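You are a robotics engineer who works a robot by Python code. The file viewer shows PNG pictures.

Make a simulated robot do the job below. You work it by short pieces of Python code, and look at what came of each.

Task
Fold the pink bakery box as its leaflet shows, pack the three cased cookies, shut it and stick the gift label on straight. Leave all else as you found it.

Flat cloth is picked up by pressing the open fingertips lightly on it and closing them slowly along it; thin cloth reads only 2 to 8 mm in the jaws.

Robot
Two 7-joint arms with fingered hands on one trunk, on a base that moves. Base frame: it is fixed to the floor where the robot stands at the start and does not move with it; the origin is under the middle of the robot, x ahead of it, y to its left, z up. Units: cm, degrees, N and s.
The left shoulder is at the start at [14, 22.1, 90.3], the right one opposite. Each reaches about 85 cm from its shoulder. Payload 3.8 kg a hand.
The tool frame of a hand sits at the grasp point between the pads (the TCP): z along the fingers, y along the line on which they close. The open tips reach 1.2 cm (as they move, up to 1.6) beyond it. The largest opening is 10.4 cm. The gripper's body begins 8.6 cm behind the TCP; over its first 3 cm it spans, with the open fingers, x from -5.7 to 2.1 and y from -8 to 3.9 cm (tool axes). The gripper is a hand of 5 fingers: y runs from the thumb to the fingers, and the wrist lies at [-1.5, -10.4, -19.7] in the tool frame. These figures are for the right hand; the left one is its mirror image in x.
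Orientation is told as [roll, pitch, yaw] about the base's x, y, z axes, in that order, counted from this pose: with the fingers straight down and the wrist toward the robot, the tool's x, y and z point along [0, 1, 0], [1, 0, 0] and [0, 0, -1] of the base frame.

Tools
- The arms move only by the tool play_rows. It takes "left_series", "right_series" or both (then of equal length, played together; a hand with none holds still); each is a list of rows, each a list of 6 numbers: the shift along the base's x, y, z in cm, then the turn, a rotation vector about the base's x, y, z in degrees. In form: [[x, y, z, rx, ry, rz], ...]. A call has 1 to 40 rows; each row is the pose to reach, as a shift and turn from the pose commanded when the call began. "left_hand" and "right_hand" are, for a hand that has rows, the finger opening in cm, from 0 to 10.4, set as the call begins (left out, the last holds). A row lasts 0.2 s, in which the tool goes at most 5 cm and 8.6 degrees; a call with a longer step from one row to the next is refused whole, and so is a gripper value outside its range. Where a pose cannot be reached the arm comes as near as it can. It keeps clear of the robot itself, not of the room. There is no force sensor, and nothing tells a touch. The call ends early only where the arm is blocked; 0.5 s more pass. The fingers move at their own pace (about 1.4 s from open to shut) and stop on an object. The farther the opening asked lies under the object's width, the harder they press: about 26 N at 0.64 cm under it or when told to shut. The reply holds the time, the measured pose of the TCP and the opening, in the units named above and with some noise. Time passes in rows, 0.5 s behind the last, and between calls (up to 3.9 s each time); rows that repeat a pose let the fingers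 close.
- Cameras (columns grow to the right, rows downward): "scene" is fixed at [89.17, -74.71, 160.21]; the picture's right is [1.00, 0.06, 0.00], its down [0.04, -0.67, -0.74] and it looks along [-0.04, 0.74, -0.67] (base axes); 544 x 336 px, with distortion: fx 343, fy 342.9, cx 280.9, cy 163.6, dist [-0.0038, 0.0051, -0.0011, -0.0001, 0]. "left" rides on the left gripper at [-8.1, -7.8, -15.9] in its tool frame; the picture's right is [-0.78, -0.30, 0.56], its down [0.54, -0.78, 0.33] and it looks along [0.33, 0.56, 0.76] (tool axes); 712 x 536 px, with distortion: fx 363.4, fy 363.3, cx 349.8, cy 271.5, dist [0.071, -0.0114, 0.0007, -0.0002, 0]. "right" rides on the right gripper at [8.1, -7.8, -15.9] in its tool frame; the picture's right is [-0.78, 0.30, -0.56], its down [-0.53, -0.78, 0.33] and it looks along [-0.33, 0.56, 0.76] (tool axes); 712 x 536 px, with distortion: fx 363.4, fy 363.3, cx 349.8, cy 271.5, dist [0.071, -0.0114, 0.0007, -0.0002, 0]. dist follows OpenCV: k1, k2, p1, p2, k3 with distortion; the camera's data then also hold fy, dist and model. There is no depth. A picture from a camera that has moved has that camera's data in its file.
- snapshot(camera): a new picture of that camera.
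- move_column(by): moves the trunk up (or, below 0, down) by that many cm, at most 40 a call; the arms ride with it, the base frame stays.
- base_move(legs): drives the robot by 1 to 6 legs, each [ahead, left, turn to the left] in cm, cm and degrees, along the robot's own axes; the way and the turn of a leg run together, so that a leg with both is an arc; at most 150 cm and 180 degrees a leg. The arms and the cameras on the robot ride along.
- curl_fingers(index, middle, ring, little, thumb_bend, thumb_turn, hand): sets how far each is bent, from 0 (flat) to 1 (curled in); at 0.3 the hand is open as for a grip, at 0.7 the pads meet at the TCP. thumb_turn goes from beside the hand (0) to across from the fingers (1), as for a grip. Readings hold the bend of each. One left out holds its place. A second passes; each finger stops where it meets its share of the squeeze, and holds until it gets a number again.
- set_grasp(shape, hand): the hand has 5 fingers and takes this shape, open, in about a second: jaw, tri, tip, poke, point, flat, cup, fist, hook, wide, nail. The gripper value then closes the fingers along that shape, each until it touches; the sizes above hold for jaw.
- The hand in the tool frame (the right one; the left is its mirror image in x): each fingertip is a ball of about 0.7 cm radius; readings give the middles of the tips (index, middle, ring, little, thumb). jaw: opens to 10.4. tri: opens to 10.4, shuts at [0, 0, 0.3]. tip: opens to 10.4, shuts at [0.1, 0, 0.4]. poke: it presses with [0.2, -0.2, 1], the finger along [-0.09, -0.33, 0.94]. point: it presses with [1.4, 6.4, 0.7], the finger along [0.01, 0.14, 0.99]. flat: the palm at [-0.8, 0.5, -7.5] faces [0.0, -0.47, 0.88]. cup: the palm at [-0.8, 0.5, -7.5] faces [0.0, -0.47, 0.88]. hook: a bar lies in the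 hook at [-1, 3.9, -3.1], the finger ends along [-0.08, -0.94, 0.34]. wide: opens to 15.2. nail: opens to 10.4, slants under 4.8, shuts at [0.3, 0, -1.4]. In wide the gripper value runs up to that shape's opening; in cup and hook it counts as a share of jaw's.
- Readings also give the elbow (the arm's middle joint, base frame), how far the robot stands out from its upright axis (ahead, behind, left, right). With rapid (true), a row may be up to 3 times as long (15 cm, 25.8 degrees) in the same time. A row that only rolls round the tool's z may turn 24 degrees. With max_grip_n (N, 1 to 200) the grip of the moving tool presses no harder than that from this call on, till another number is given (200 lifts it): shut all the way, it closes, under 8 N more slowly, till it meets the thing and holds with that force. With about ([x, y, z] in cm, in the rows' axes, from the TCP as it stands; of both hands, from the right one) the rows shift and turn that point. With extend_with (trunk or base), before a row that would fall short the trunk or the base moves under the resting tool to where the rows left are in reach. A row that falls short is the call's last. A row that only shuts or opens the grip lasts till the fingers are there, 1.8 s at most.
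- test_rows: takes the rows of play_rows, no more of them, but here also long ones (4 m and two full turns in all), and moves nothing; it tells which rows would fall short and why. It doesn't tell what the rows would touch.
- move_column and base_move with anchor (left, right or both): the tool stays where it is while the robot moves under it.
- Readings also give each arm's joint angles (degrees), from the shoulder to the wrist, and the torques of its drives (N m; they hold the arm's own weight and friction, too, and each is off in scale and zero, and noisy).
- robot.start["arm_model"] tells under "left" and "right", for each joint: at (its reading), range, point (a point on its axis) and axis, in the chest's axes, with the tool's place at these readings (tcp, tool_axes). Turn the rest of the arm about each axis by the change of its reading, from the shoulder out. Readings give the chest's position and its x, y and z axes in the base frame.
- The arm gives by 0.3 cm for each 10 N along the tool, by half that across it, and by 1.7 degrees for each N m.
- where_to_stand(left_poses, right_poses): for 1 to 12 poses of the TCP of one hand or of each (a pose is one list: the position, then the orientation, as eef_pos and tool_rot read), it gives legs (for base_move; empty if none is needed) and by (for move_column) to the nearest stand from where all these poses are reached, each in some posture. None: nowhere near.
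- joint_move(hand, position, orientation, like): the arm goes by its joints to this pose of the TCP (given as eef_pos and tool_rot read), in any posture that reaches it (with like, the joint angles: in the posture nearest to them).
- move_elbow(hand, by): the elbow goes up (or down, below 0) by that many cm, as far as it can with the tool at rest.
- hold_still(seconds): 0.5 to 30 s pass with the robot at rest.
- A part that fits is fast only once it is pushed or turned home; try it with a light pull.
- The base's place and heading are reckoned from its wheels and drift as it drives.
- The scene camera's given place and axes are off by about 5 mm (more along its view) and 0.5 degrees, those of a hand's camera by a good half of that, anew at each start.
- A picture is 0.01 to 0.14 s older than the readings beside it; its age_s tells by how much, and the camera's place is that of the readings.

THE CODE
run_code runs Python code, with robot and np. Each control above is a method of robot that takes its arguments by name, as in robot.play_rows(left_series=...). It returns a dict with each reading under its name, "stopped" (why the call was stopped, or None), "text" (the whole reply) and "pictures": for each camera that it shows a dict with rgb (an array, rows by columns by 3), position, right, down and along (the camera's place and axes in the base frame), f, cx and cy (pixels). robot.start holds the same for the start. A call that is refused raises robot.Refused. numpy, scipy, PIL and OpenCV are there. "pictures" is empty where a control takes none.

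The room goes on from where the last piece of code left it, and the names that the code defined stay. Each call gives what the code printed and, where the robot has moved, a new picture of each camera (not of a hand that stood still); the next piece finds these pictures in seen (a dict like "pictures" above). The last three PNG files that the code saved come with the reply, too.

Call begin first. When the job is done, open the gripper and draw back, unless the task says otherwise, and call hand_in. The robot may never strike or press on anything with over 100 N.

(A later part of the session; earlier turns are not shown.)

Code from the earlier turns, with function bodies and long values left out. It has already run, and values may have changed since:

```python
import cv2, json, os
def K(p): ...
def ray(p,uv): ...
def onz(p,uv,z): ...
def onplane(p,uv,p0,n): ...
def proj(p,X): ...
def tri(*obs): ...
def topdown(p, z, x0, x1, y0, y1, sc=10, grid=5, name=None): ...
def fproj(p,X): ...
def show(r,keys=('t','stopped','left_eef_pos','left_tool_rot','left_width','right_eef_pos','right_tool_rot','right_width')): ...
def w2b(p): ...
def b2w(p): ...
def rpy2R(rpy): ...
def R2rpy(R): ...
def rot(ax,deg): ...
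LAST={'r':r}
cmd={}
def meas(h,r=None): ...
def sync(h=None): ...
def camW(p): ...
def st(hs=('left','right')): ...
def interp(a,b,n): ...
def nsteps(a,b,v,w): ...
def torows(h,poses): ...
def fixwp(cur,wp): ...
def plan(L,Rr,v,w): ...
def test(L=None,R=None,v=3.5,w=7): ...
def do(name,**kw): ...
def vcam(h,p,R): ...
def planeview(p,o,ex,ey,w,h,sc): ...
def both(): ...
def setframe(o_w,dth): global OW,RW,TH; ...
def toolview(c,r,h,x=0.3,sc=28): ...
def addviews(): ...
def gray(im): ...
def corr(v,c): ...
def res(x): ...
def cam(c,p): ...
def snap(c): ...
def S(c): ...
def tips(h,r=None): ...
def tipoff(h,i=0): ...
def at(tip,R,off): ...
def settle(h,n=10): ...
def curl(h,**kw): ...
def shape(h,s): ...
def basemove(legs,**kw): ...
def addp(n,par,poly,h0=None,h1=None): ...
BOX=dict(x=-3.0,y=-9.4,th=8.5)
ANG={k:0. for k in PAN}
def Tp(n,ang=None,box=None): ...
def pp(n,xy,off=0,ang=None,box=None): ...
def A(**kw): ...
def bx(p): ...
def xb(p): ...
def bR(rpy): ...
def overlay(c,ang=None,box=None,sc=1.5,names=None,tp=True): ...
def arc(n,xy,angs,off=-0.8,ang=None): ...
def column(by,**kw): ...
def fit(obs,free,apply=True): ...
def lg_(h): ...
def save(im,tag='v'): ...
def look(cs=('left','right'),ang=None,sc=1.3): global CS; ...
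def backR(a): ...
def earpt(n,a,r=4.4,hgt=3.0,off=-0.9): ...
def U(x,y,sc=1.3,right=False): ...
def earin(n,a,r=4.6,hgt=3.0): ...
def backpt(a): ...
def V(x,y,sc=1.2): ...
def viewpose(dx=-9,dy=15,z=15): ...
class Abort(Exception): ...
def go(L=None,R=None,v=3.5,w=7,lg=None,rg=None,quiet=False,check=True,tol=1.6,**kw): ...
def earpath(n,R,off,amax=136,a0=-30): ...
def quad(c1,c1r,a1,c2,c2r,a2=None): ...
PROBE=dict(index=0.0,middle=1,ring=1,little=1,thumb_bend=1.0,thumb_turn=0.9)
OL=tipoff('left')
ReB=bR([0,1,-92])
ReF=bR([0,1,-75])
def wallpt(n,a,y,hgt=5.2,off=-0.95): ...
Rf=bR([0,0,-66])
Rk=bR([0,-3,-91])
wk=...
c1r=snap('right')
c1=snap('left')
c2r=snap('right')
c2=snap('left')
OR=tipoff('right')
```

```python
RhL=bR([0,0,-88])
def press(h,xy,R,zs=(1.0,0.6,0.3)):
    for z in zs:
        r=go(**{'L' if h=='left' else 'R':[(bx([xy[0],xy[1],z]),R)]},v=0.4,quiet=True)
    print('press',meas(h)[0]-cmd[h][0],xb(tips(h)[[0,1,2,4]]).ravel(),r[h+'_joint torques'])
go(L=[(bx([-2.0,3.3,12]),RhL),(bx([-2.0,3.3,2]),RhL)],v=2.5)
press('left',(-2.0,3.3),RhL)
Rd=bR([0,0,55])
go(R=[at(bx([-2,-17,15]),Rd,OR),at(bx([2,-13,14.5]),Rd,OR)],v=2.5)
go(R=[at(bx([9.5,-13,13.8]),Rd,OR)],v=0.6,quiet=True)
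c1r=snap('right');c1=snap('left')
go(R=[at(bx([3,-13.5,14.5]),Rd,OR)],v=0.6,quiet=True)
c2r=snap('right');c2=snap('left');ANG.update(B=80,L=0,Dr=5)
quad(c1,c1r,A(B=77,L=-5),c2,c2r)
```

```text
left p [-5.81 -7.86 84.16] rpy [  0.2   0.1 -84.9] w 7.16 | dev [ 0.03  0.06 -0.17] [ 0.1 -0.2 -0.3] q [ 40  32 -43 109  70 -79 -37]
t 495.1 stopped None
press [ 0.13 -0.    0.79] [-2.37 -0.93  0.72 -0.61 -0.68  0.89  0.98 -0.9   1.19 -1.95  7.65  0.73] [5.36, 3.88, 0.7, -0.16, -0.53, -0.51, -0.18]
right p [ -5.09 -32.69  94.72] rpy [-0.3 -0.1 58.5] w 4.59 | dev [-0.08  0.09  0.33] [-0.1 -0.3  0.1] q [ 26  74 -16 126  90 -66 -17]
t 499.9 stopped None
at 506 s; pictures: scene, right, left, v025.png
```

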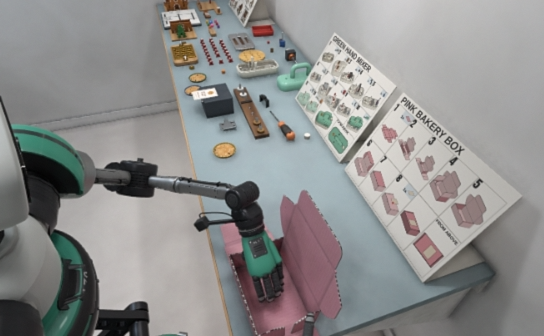

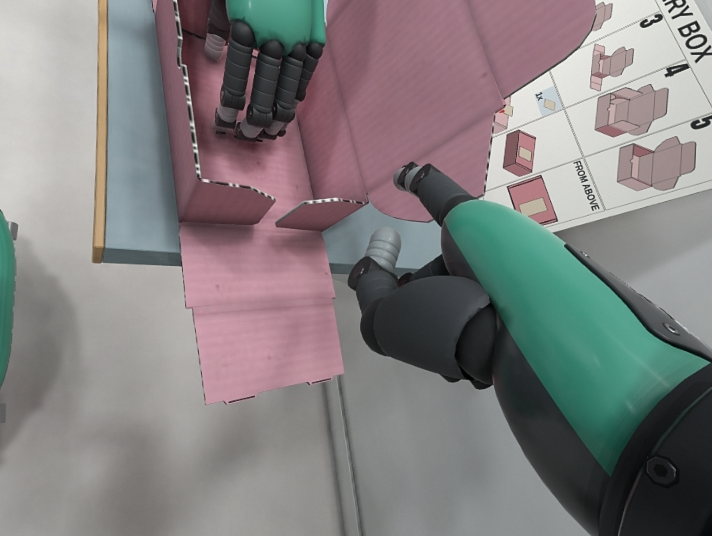

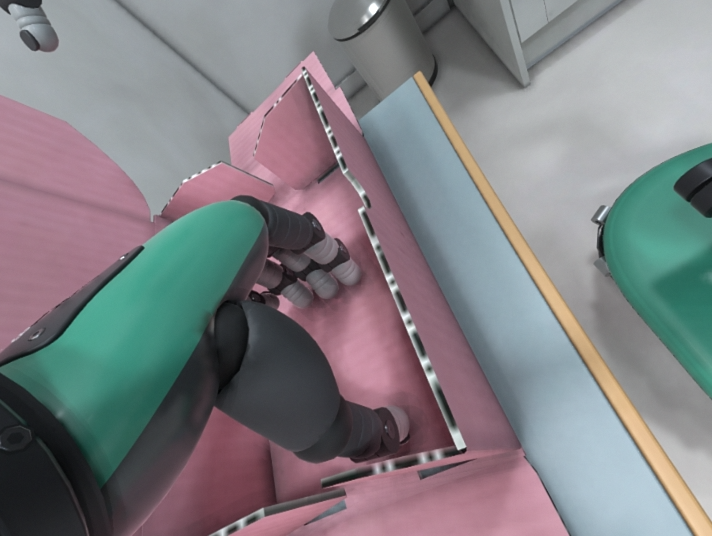

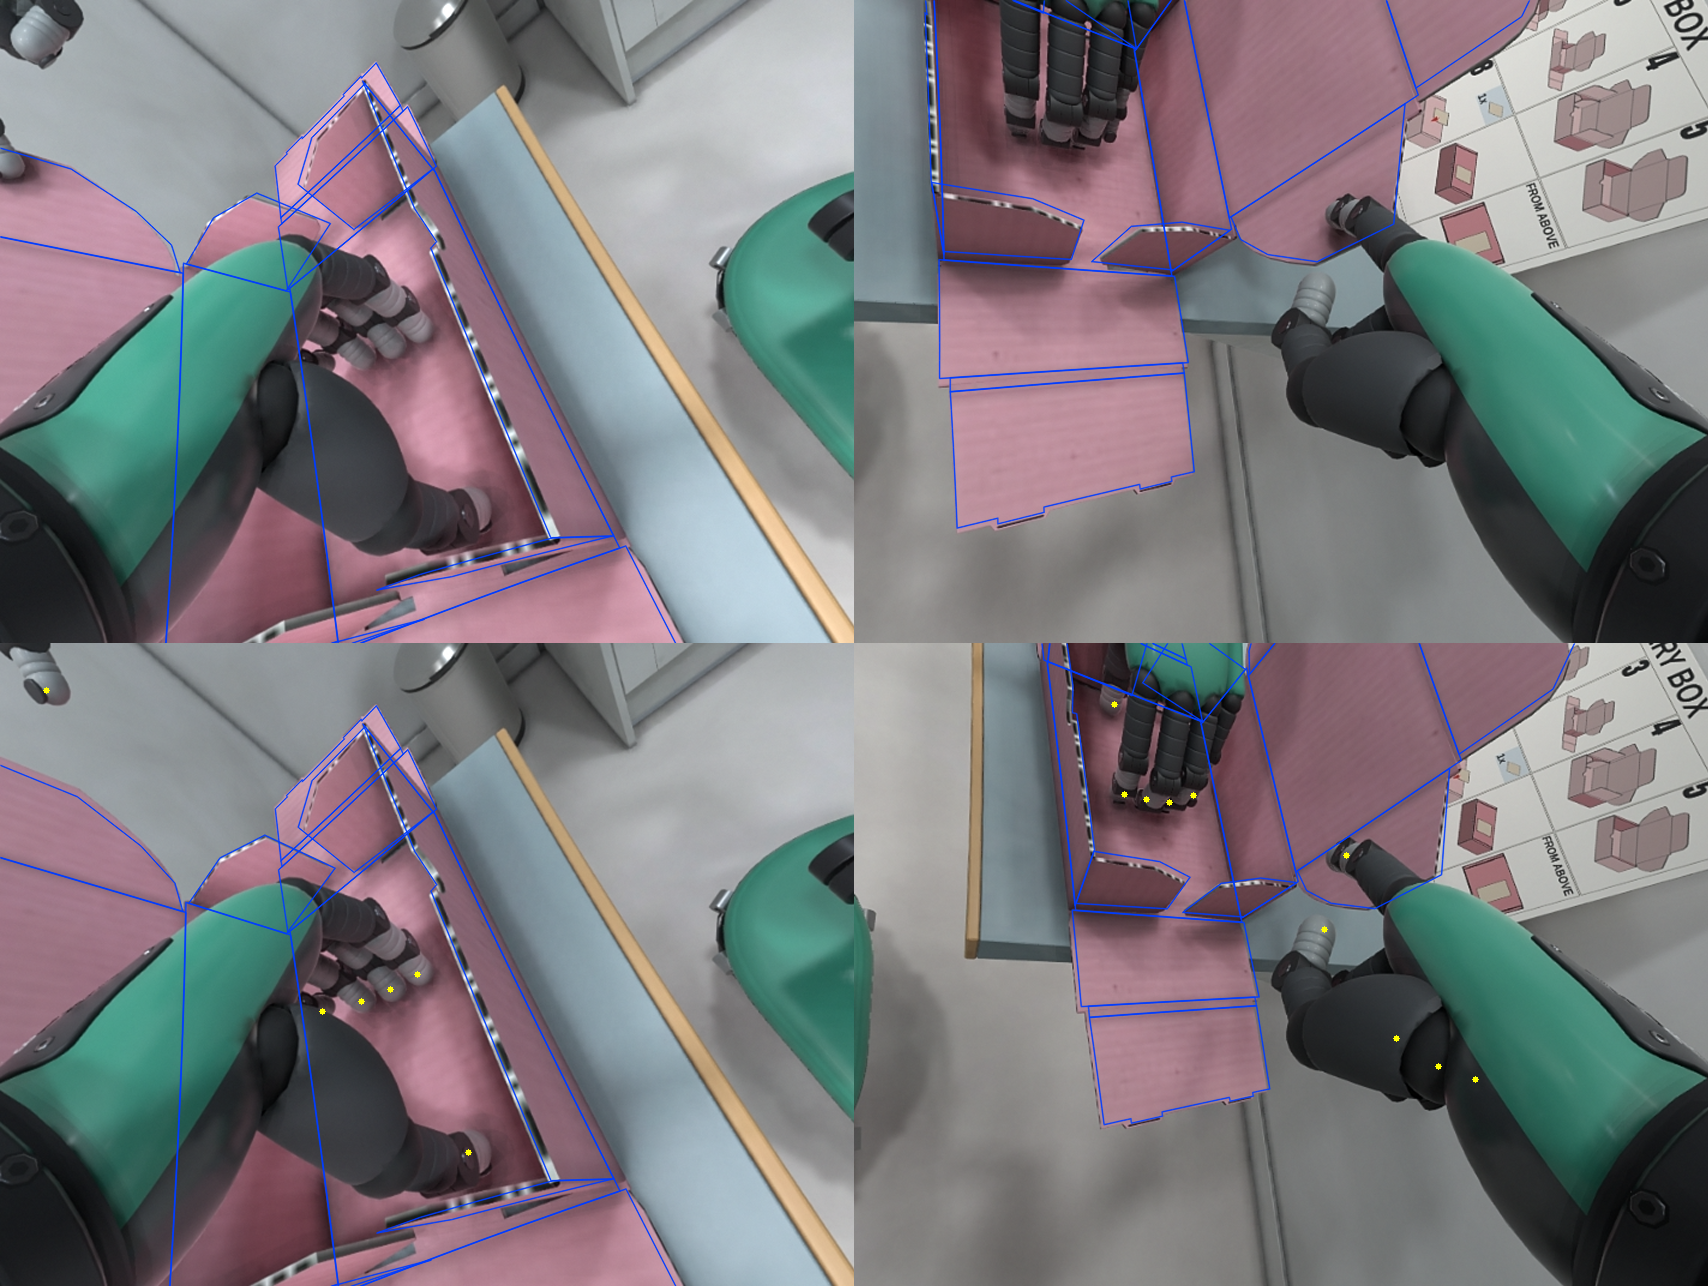

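```python
def sidept(sd,Sa,Ua,Ia,r=4.3,x=0,off=-0.9):
    g=1 if sd=='l' else -1
    return pp('I'+sd,(x,g*(17.4+r)),off,A(**{'S'+sd:Sa,'U'+sd:Ua,'I'+sd:Ia}))
Rs=bR([0,-20,85])
wr=[at(bx([0,-20,14]),bR([0,-5,75]),OR),at(bx([0,-27,6]),Rs,OR),at(bx([0,-26.5,-2.2]),Rs,OR),at(bx([0,-21.6,-2.2]),Rs,OR)]
go(R=wr,v=2.5)
for Sa,Ua,Ia in[(0,0,0),(10,4,3),(22,8,6),(35,10,8),(48,10,8)]:
    go(R=[at(sidept('r',Sa,Ua,Ia),Rs,OR)],v=0.7,quiet=True)
lg_('right');ANG.update(Sr=48,Ur=10,Ir=8)
look()
```

```text
right p [ -1.53 -40.84  74.57] rpy [ -0.3 -20.2  88.7] w 4.59 | dev [-0.03  0.11  0.04] [ 0.2 -0.3  0.2] q [ 24  48 -19  71 109 -82 -98]
t 508.8 stopped None
right [ -3.53 -28.56  91.43] [2.02, 9.77, -2.68] [10.05, 9.01, 7.16, 4.45, 1.44, 0.18, 0.06]
at 516 s; pictures: scene, right, ov026.png
```

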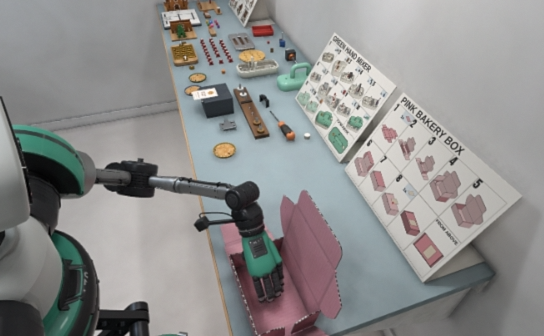

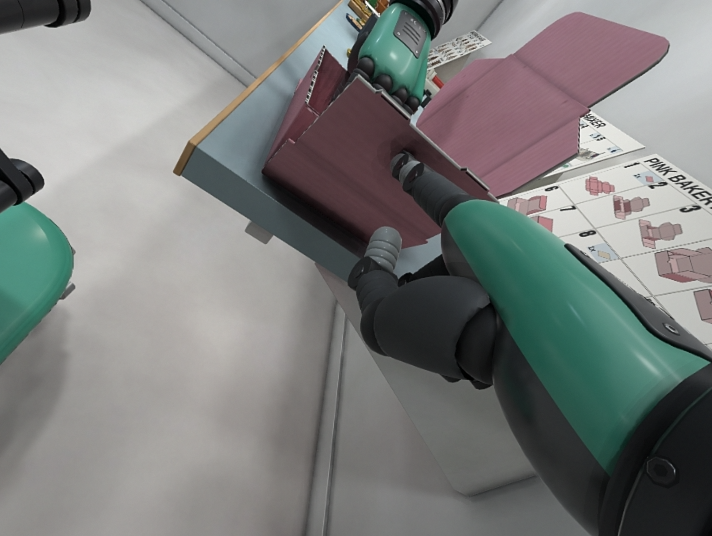

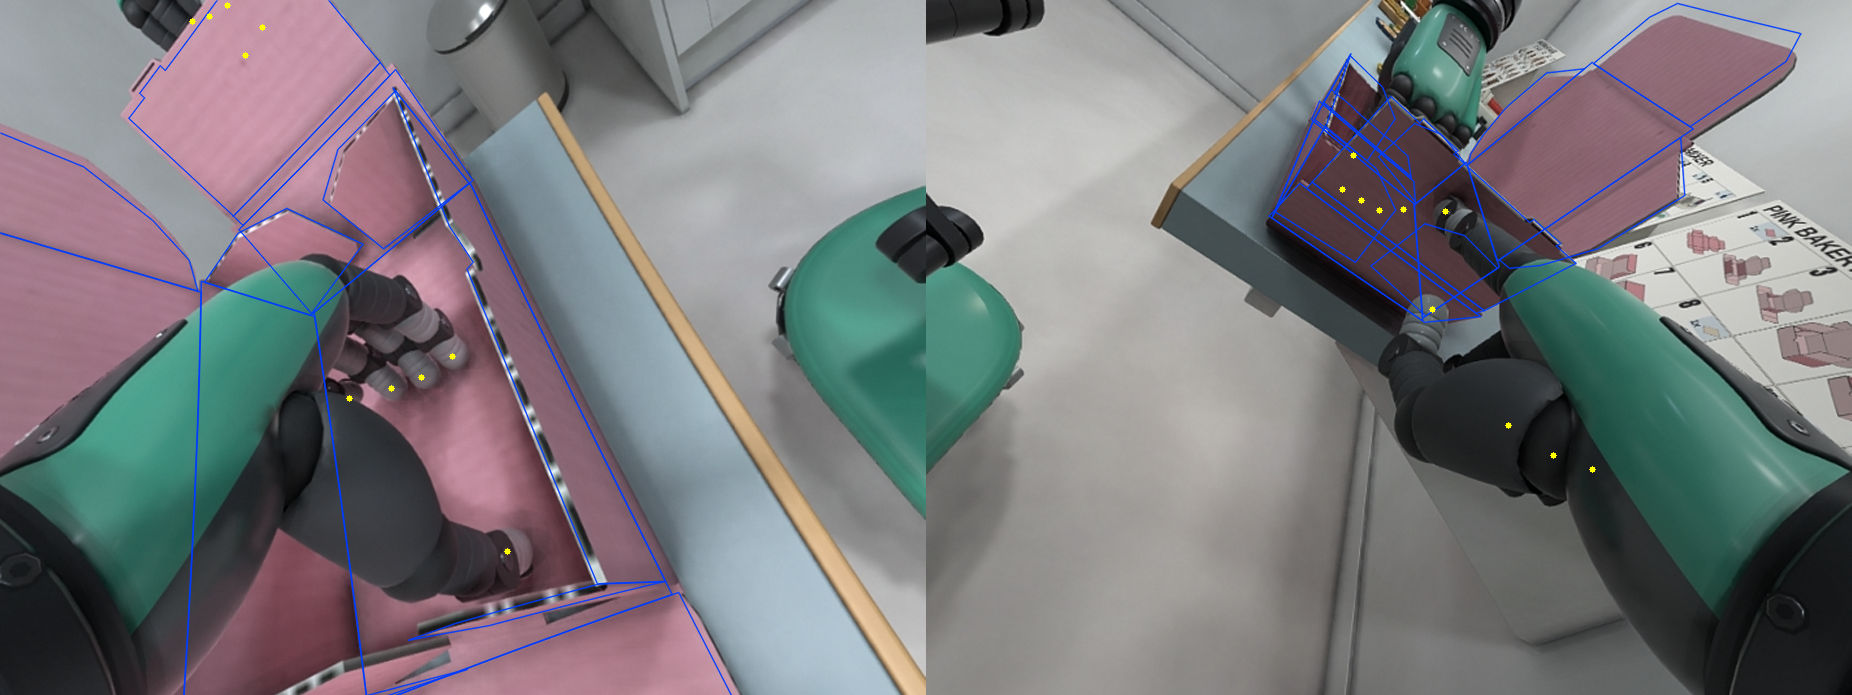

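```python
for Sa,Ua,Ia,pt,x in[(60,10,8,-17,-0.3),(72,10,8,-13,-0.6),(84,11,9,-10,-1),(90,18,13,-5,-1.2),(90,30,20,0,-1.2)]:
    go(R=[at(sidept('r',Sa,Ua,Ia,x=x),bR([0,pt,83]),OR)],v=0.7,w=3,quiet=True);print(xb(tips('right')[0]),xb(sidept('r',Sa,Ua,Ia,x=x)))
lg_('right');ANG.update(Sr=90,Ur=30,Ir=20)
look()
```

```text
[ -0.39 -15.79   9.72] [ -0.3  -15.49  10.26]
[  0.17 -13.75  10.46] [ -0.6  -13.24  11.13]
[ -1.65 -10.91  11.57] [ -1.  -10.7  11.5]
[-2.2  -8.44 11.66] [-1.2  -8.59 11.27]
[-1.42 -6.78 11.34] [-1.2  -7.18 10.51]
right [ -4.67 -17.96  93.67] [1.46, 10.05, -3.05] [9.53, 4.64, 6.13, 3.58, 0.7, 0.37, -0.03]
at 523 s; pictures: scene, right, ov027.png
```

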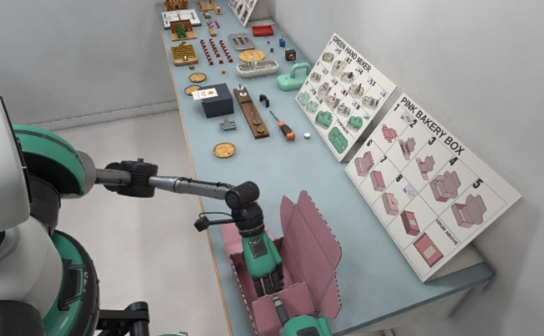

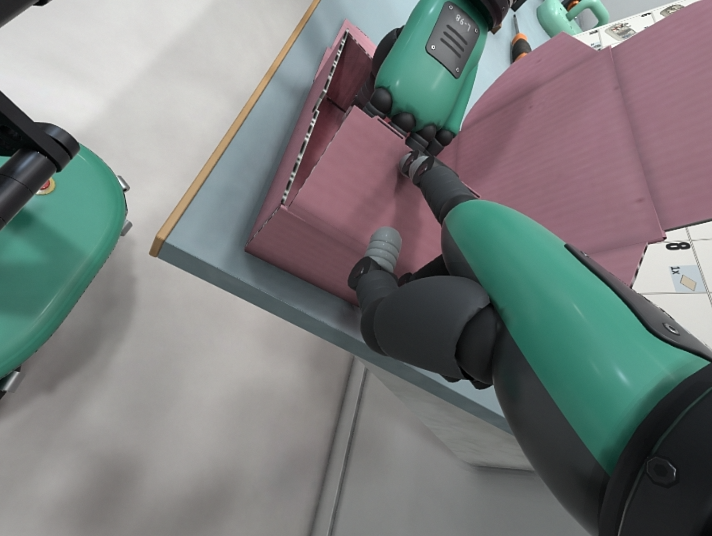

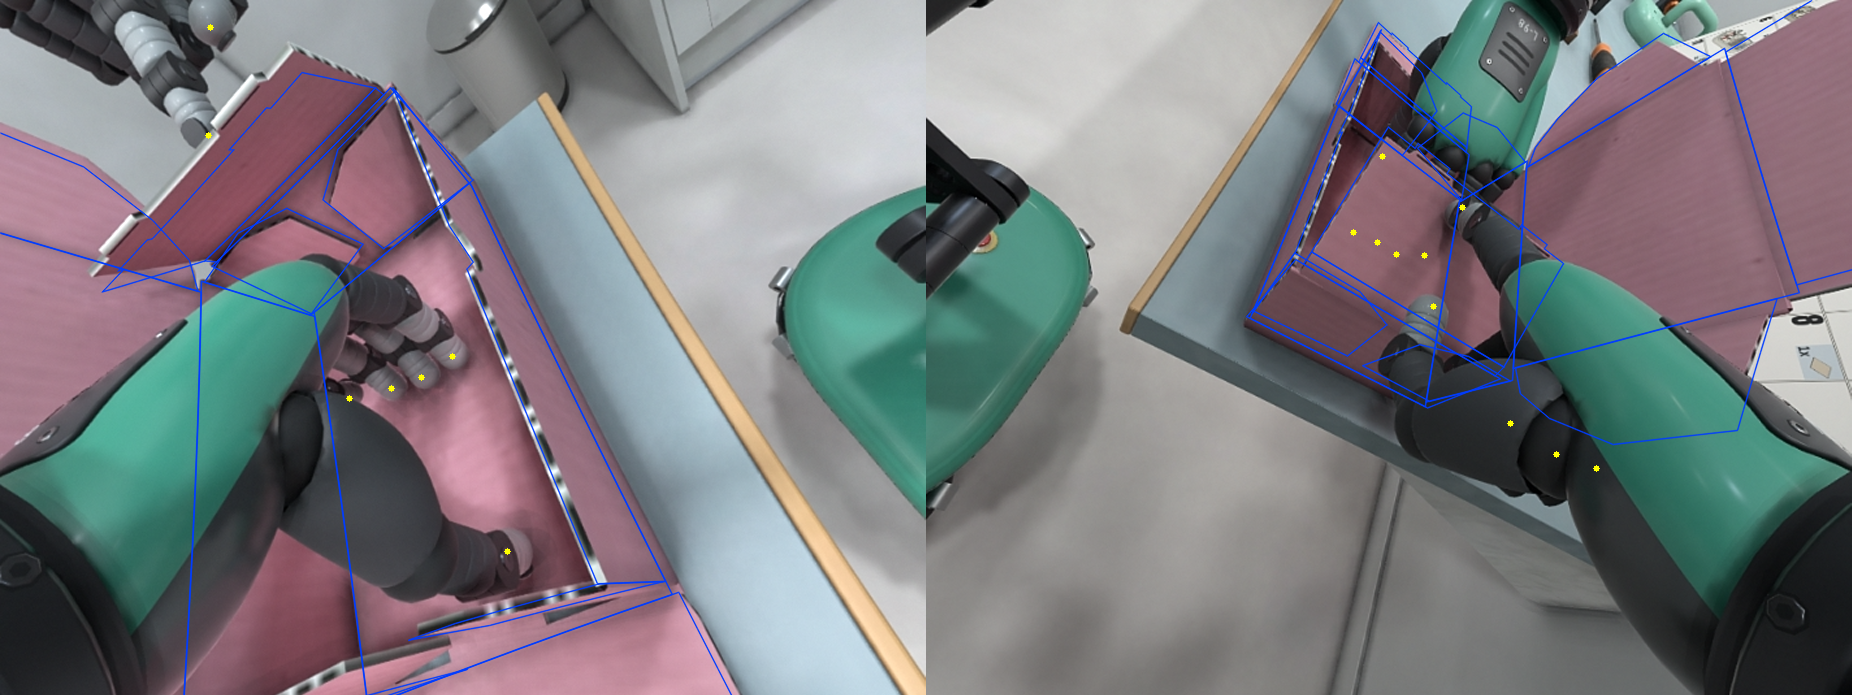

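```python
for Sa,Ua,Ia,pt,r_ in[(90,38,27,8,4.0),(90,48,32,16,4.0),(90,58,37,23,4.1),(90,68,42,30,4.2)]:
    go(R=[at(sidept('r',Sa,Ua,Ia,x=-1.2,r=r_),bR([0,pt,83]),OR)],v=0.6,w=3,quiet=True);print(xb(tips('right')[0]),xb(sidept('r',Sa,Ua,Ia,x=-1.2,r=r_)))
lg_('right');ANG.update(Sr=90,Ur=68,Ir=42)
look()
```

```text
[-1.28 -6.05 10.39] [-1.2  -6.57  9.51]
[-1.24 -5.45  9.21] [-1.2  -5.95  8.5 ]
[-0.68 -5.66  7.58] [-1.2  -5.49  7.36]
[-0.63 -4.32  6.82] [-1.2  -5.35  6.12]
right [ -4.02 -15.45  89.15] [0.62, 10.24, -3.3] [12.8, 1.4, 6.47, 2.17, -0.16, 0.14, 0.05]
at 529 s; pictures: scene, right, ov028.png
```

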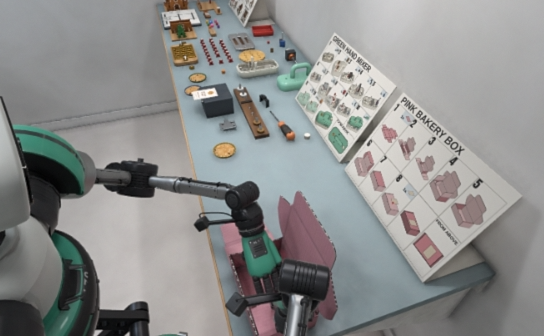

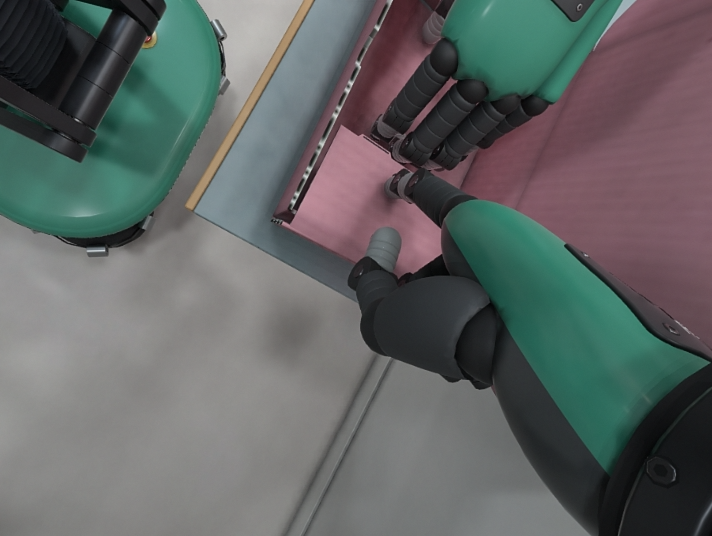

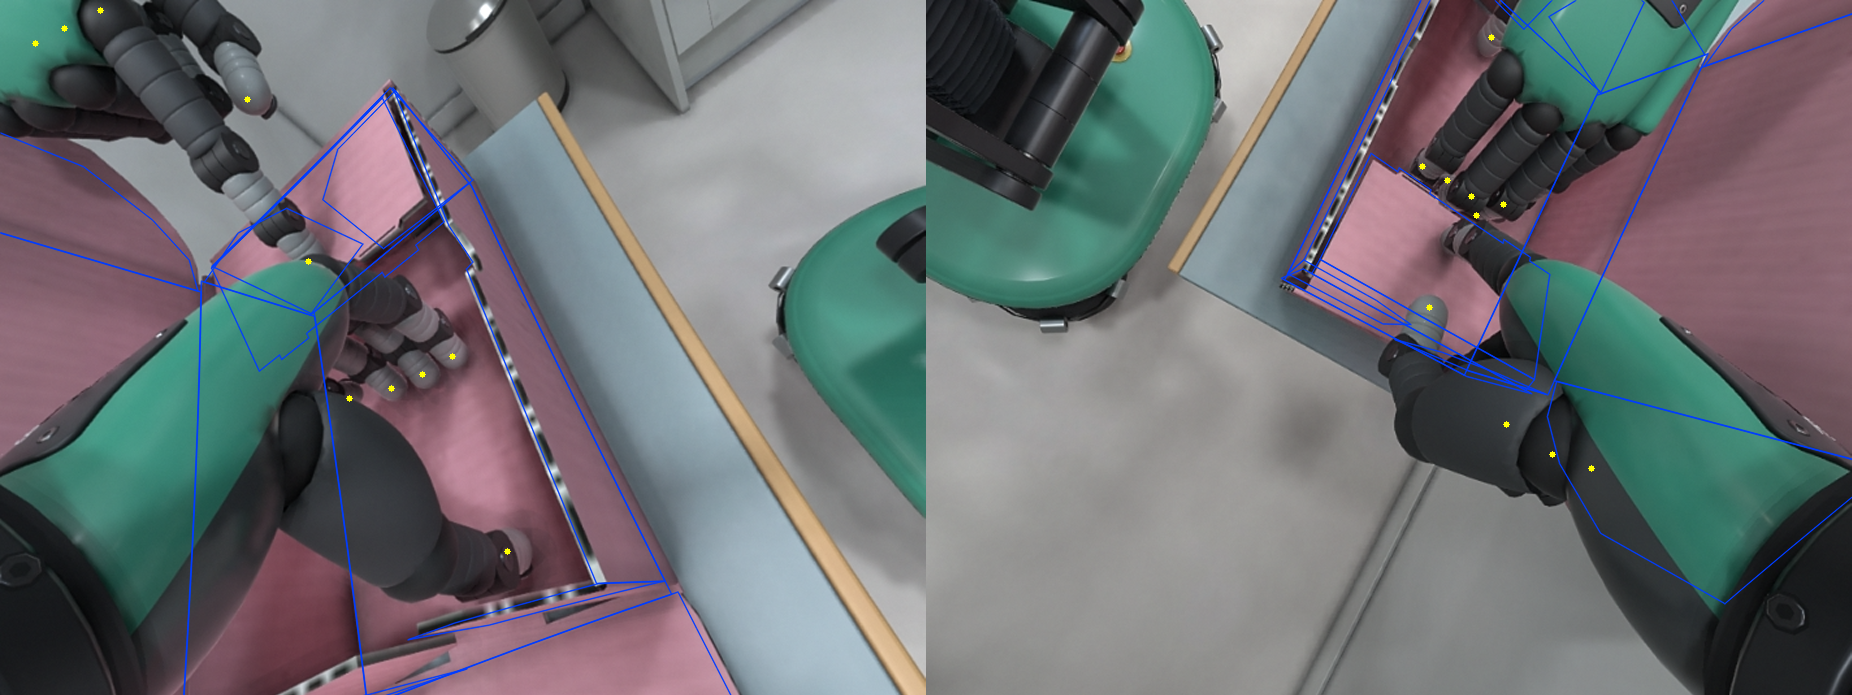

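```python
for Sa,Ua,Ia,pt,r_ in[(90,74,48,35,4.3),(90,80,55,38,4.5)]:
    go(R=[at(sidept('r',Sa,Ua,Ia,x=-1.2,r=r_),bR([0,pt,83]),OR)],v=0.5,w=3,quiet=True);print(xb(tips('right')[0]),xb(sidept('r',Sa,Ua,Ia,x=-1.2,r=r_)))
lg_('right')
c1r=snap('right');c1=snap('left')
go(R=[at(bx([-1.2,-6,6.5]),bR([0,35,83]),OR),at(bx([-1.2,-7.5,9]),bR([0,30,83]),OR),at(bx([-1.2,-10,11.5]),bR([0,20,83]),OR),at(bx([-1.5,-14,14]),bR([0,10,83]),OR)],v=0.6,w=3,quiet=True)
c2r=snap('right');c2=snap('left');ANG.update(Sr=65,Ur=45,Ir=25)
quad(c1,c1r,A(Sr=90,Ur=80,Ir=50),c2,c2r)
```

```text
[-0.61 -4.89  5.47] [-1.2  -5.45  5.13]
[-0.57 -5.01  4.58] [-1.2  -5.74  4.03]
right [ -3.92 -16.13  86.91] [0.47, 10.09, -3.14] [13.6, 0.93, 6.79, 1.7, -0.18, -0.17, 0.03]
at 537 s; pictures: scene, right, v029.png
```

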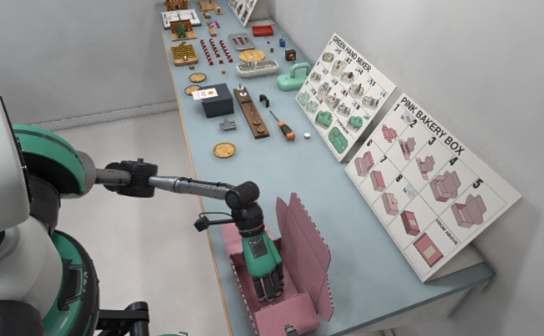

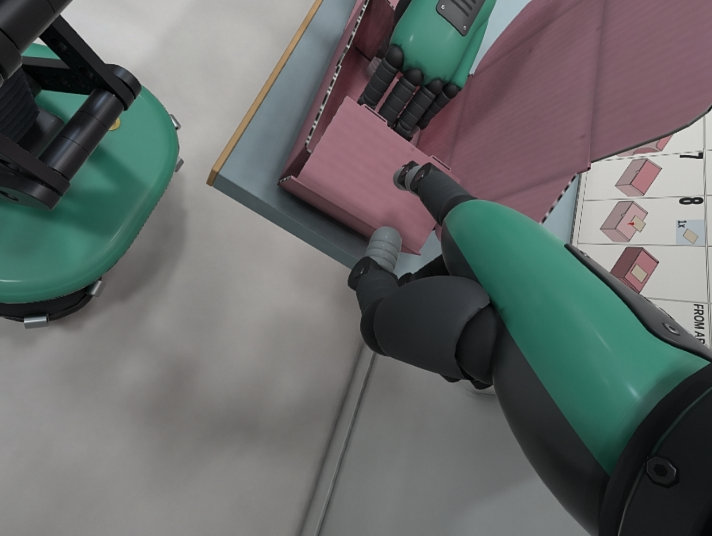

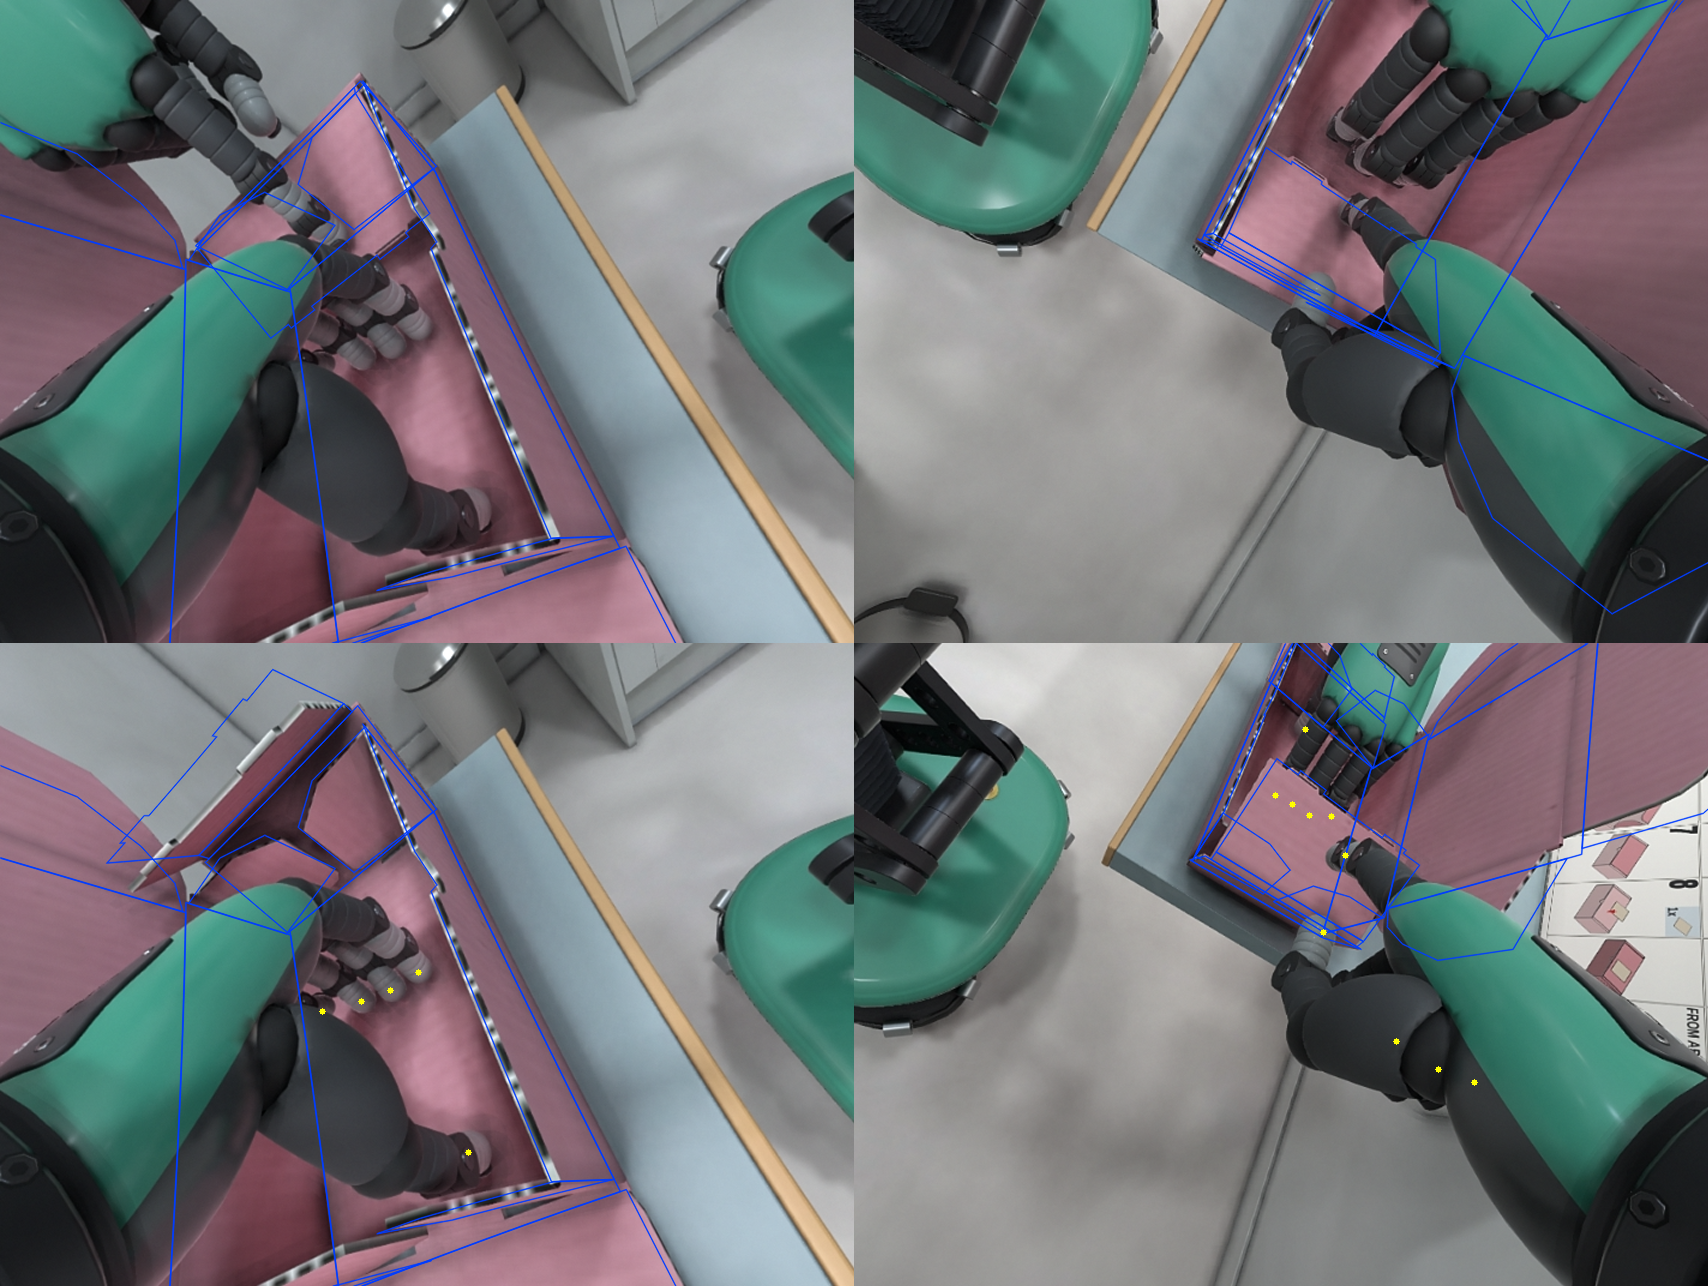

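```python
go(R=[(bx([-1.5,-20,15]),bR([0,-10,88]))],v=2,quiet=True)
do('set_grasp',shape='jaw',hand='right');go(R=[None],rg=5.1,quiet=True);settle('right');print(LAST['r']['right_fingertips'])
def jawpose(sd,Pf,Pt,x=-1.1):
    # Pf,Pt: (outward distance from the box middle, height)
    g=1 if sd=='l' else -1
    dy=Pt[0]-Pf[0];dz=Pf[1]-Pt[1];sep=np.hypot(dy,dz);w=sep-1.55
    R=bR([0,-np.degrees(np.arctan2(dz,dy)),-90*g])
    return (bx([x,g*Pf[0],Pf[1]])-R@np.array([0,w/2+0.7,0.38]),R),w
def jstep(sd,Pf,Pt,grip=True,v=0.5,**kw):
    h='left' if sd=='l' else 'right'
    pose,w=jawpose(sd,Pf,Pt)
    a={'L':[pose]} if sd=='l' else {'R':[pose]}
    if grip: a['lg' if sd=='l' else 'rg']=float(round(max(w,0),2))
    r=go(v=v,w=3,quiet=True,**a,**kw)
    T=xb(tips(h));print('w %.2f/%.2f'%(w,r[h+'_width']),'idx',T[0],'mid',T[1],'th',T[4],'dev',meas(h)[0]-cmd[h][0])
jstep('r',(11,12.5),(17.2,10.2),grip=False,v=1.5)
jstep('r',(9.8,10.2),(16.0,7.9),grip=False)
jstep('r',(7.5,8.4),(13.7,6.1),grip=False)
jstep('r',(5.3,7.0),(11.5,4.7),grip=False)
ANG.update(Sr=90,Ur=60,Ir=35,B=86)
look()
```

```text
[[0.6, 3.35, 0.45], [-1.11, 3.24, 0.34], [-2.64, 3.29, -0.01], [-4.2, 3.51, -1.16], [-0.07, -3.36, 0.37]]
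w 5.06/5.06 idx [ -1.83 -10.86  12.59] mid [ -0.14 -11.02  12.54] th [ -1.14 -17.19  10.35] dev [-0.12 -0.01  0.13]
w 5.06/5.06 idx [-1.77 -9.67 10.23] mid [-0.08 -9.82 10.18] th [ -1.08 -15.99   7.99] dev [-0.07 -0.01  0.07]
w 5.06/5.04 idx [-1.68 -7.6   8.3 ] mid [ 0.02 -7.54  8.22] th [ -0.98 -13.7    6.03] dev [ 0.04 -0.01 -0.09]
w 5.06/5.06 idx [-1.82 -5.47  6.98] mid [-0.06 -5.34  6.99] th [ -1.12 -11.58   4.71] dev [-0.09 -0.09 -0.01]
at 549 s; pictures: scene, right, ov030.png
```

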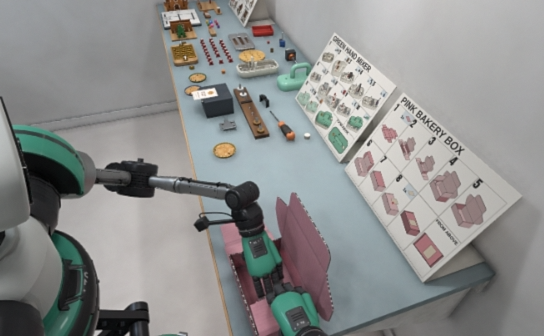

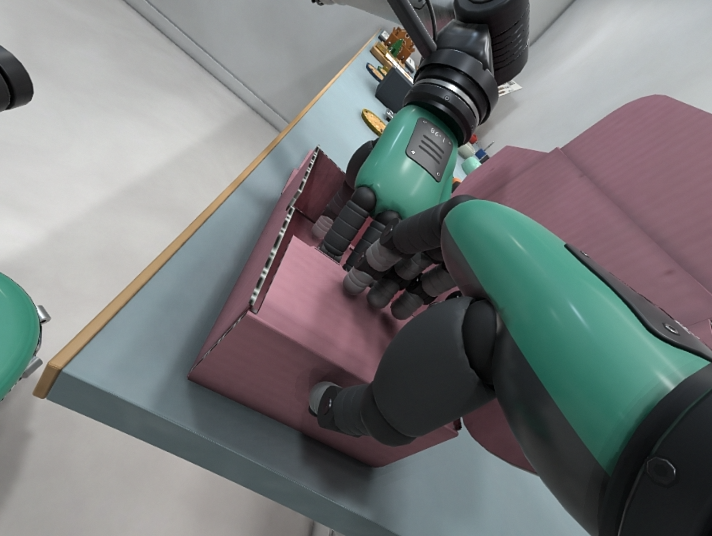

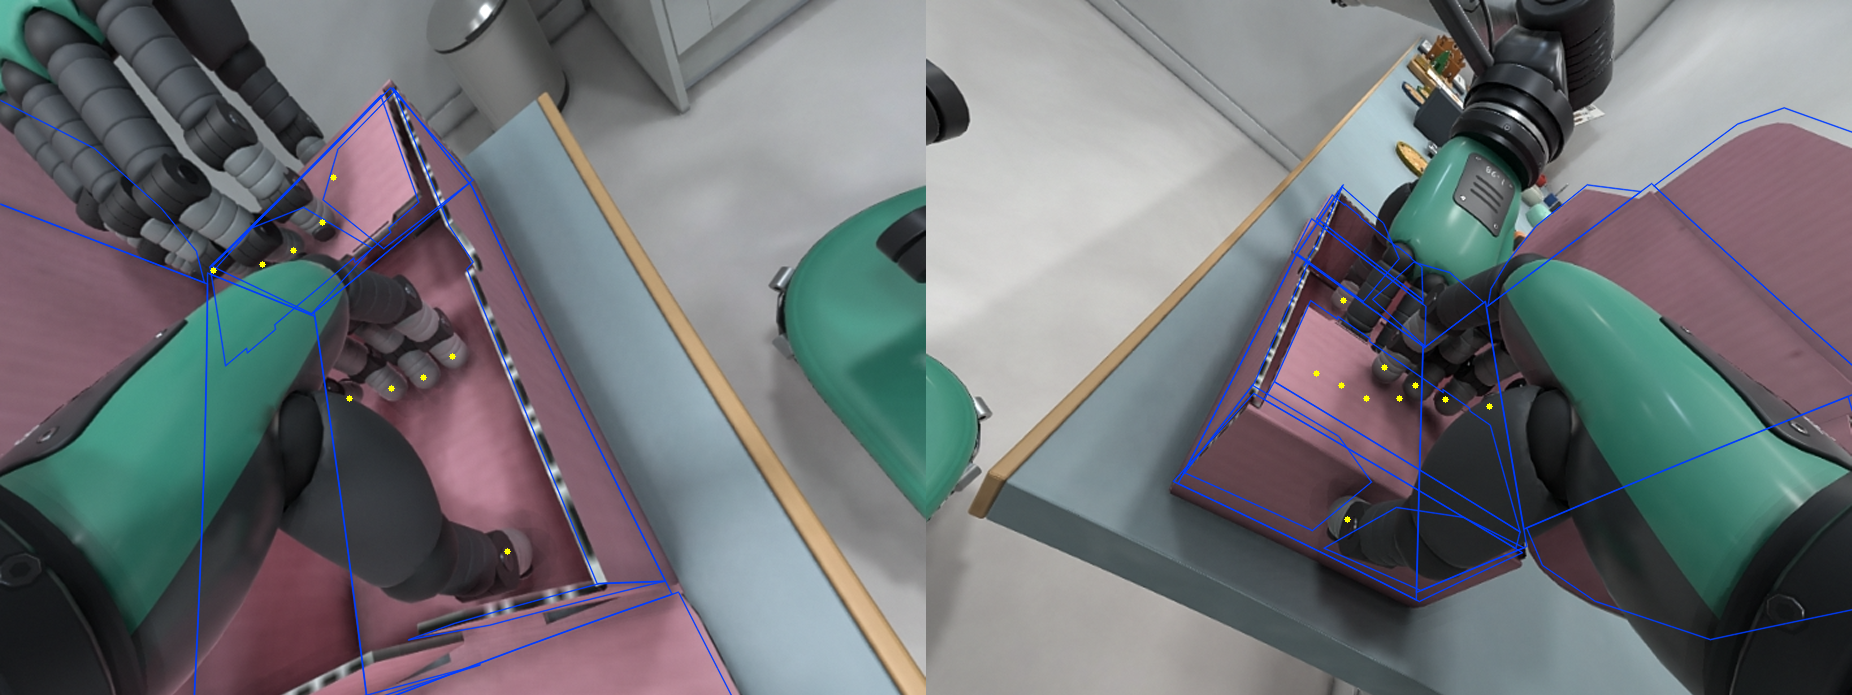

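```python
for Pf,Pt in[((5.3,5.9),(11.35,4.2)),((5.6,4.75),(11.35,3.6)),((6.15,3.75),(11.35,3.1)),((6.85,3.05),(11.35,2.7)),((7.6,2.5),(11.35,2.4))]:
    jstep('r',Pf,Pt)
ANG.update(Sr=90,Ur=88,Ir=77,B=88)
look()
```

```text
w 4.73/4.07 idx [-1.79 -5.98  6.02] mid [-0.03 -5.85  6.2 ] th [ -1.22 -11.17   4.8 ] dev [-0.08 -0.26  0.33]
w 4.31/4.29 idx [-1.64 -5.81  5.  ] mid [ 0.08 -5.73  5.06] th [ -1.11 -11.33   3.95] dev [ 0.01 -0.03  0.26]
w 3.69/3.57 idx [-1.69 -6.24  3.95] mid [ 0.07 -6.23  4.09] th [ -1.07 -11.11   3.47] dev [-0.   -0.06  0.24]
w 2.96/2.92 idx [-1.65 -7.34  3.39] mid [-0.   -7.09  3.48] th [ -1.09 -11.     3.28] dev [ 0.04 -0.18  0.33]
w 2.20/2.29 idx [-1.55 -7.92  2.92] mid [ 0.18 -7.85  3.07] th [ -0.93 -10.98   2.91] dev [ 0.14 -0.11  0.36]
at 554 s; pictures: scene, right, ov031.png
```

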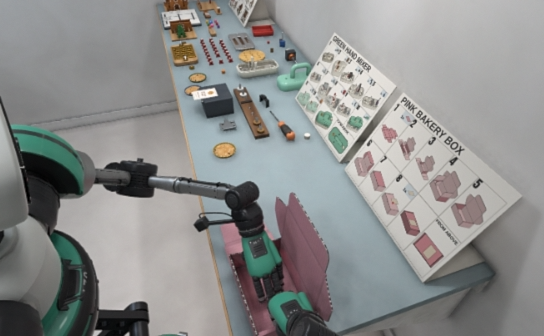

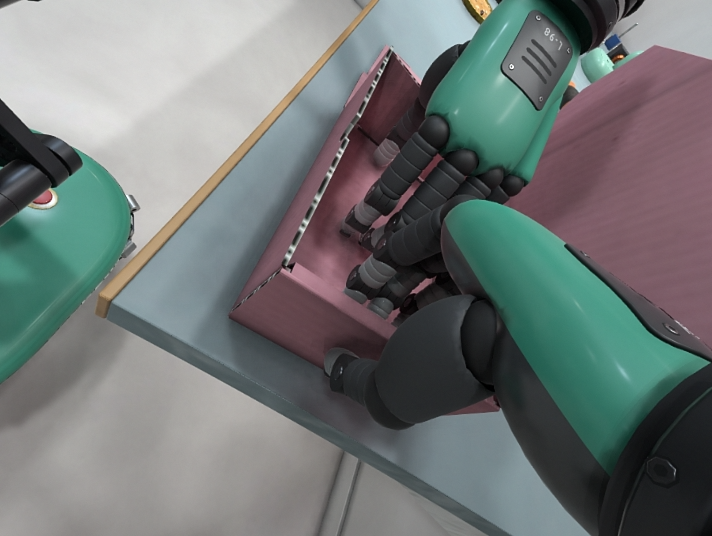

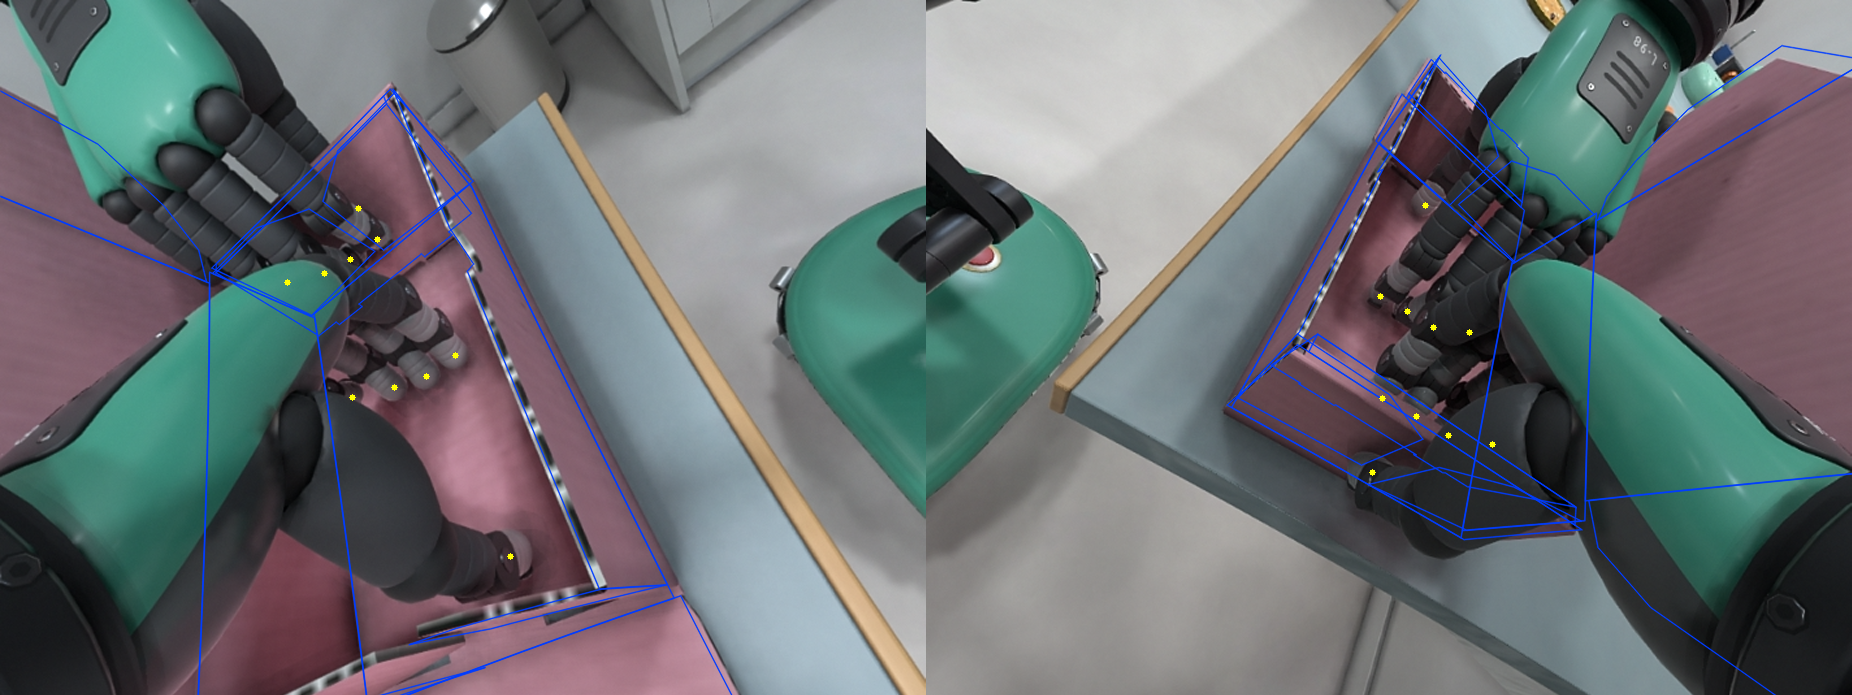

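```python
ims=[]
for Pf,Pt in[((8.2,2.6),(11.35,2.6)),((8.7,2.6),(11.35,2.6)),((9.0,2.55),(11.2,2.55))]:
    jstep('r',Pf,Pt);do('hold_still',seconds=0.5);print(LAST['r']['right_width']);ims.append(cv2.resize(snap('left')['rgb'][40:280,180:420],None,fx=2.6,fy=2.6,interpolation=cv2.INTER_CUBIC))
save(np.hstack(ims))
ANG.update(Sr=90,Ur=90,Ir=90,B=88)
look()
```

```text
w 1.60/2.01 idx [-1.76 -7.97  2.84] mid [-0.02 -7.78  3.  ] th [ -1.02 -10.98   3.06] dev [0.07 0.16 0.23]
1.89
w 1.10/1.72 idx [-1.67 -8.02  2.8 ] mid [ 0.05 -7.91  2.97] th [ -1.11 -11.09   3.06] dev [-0.02  0.3   0.25]
1.68
w 0.65/1.68 idx [-1.67 -8.05  2.79] mid [ 0.05 -7.93  2.96] th [ -1.12 -10.96   3.04] dev [-0.03  0.35  0.29]
1.71
at 558 s; pictures: scene, right, v032.png, ov033.png
```

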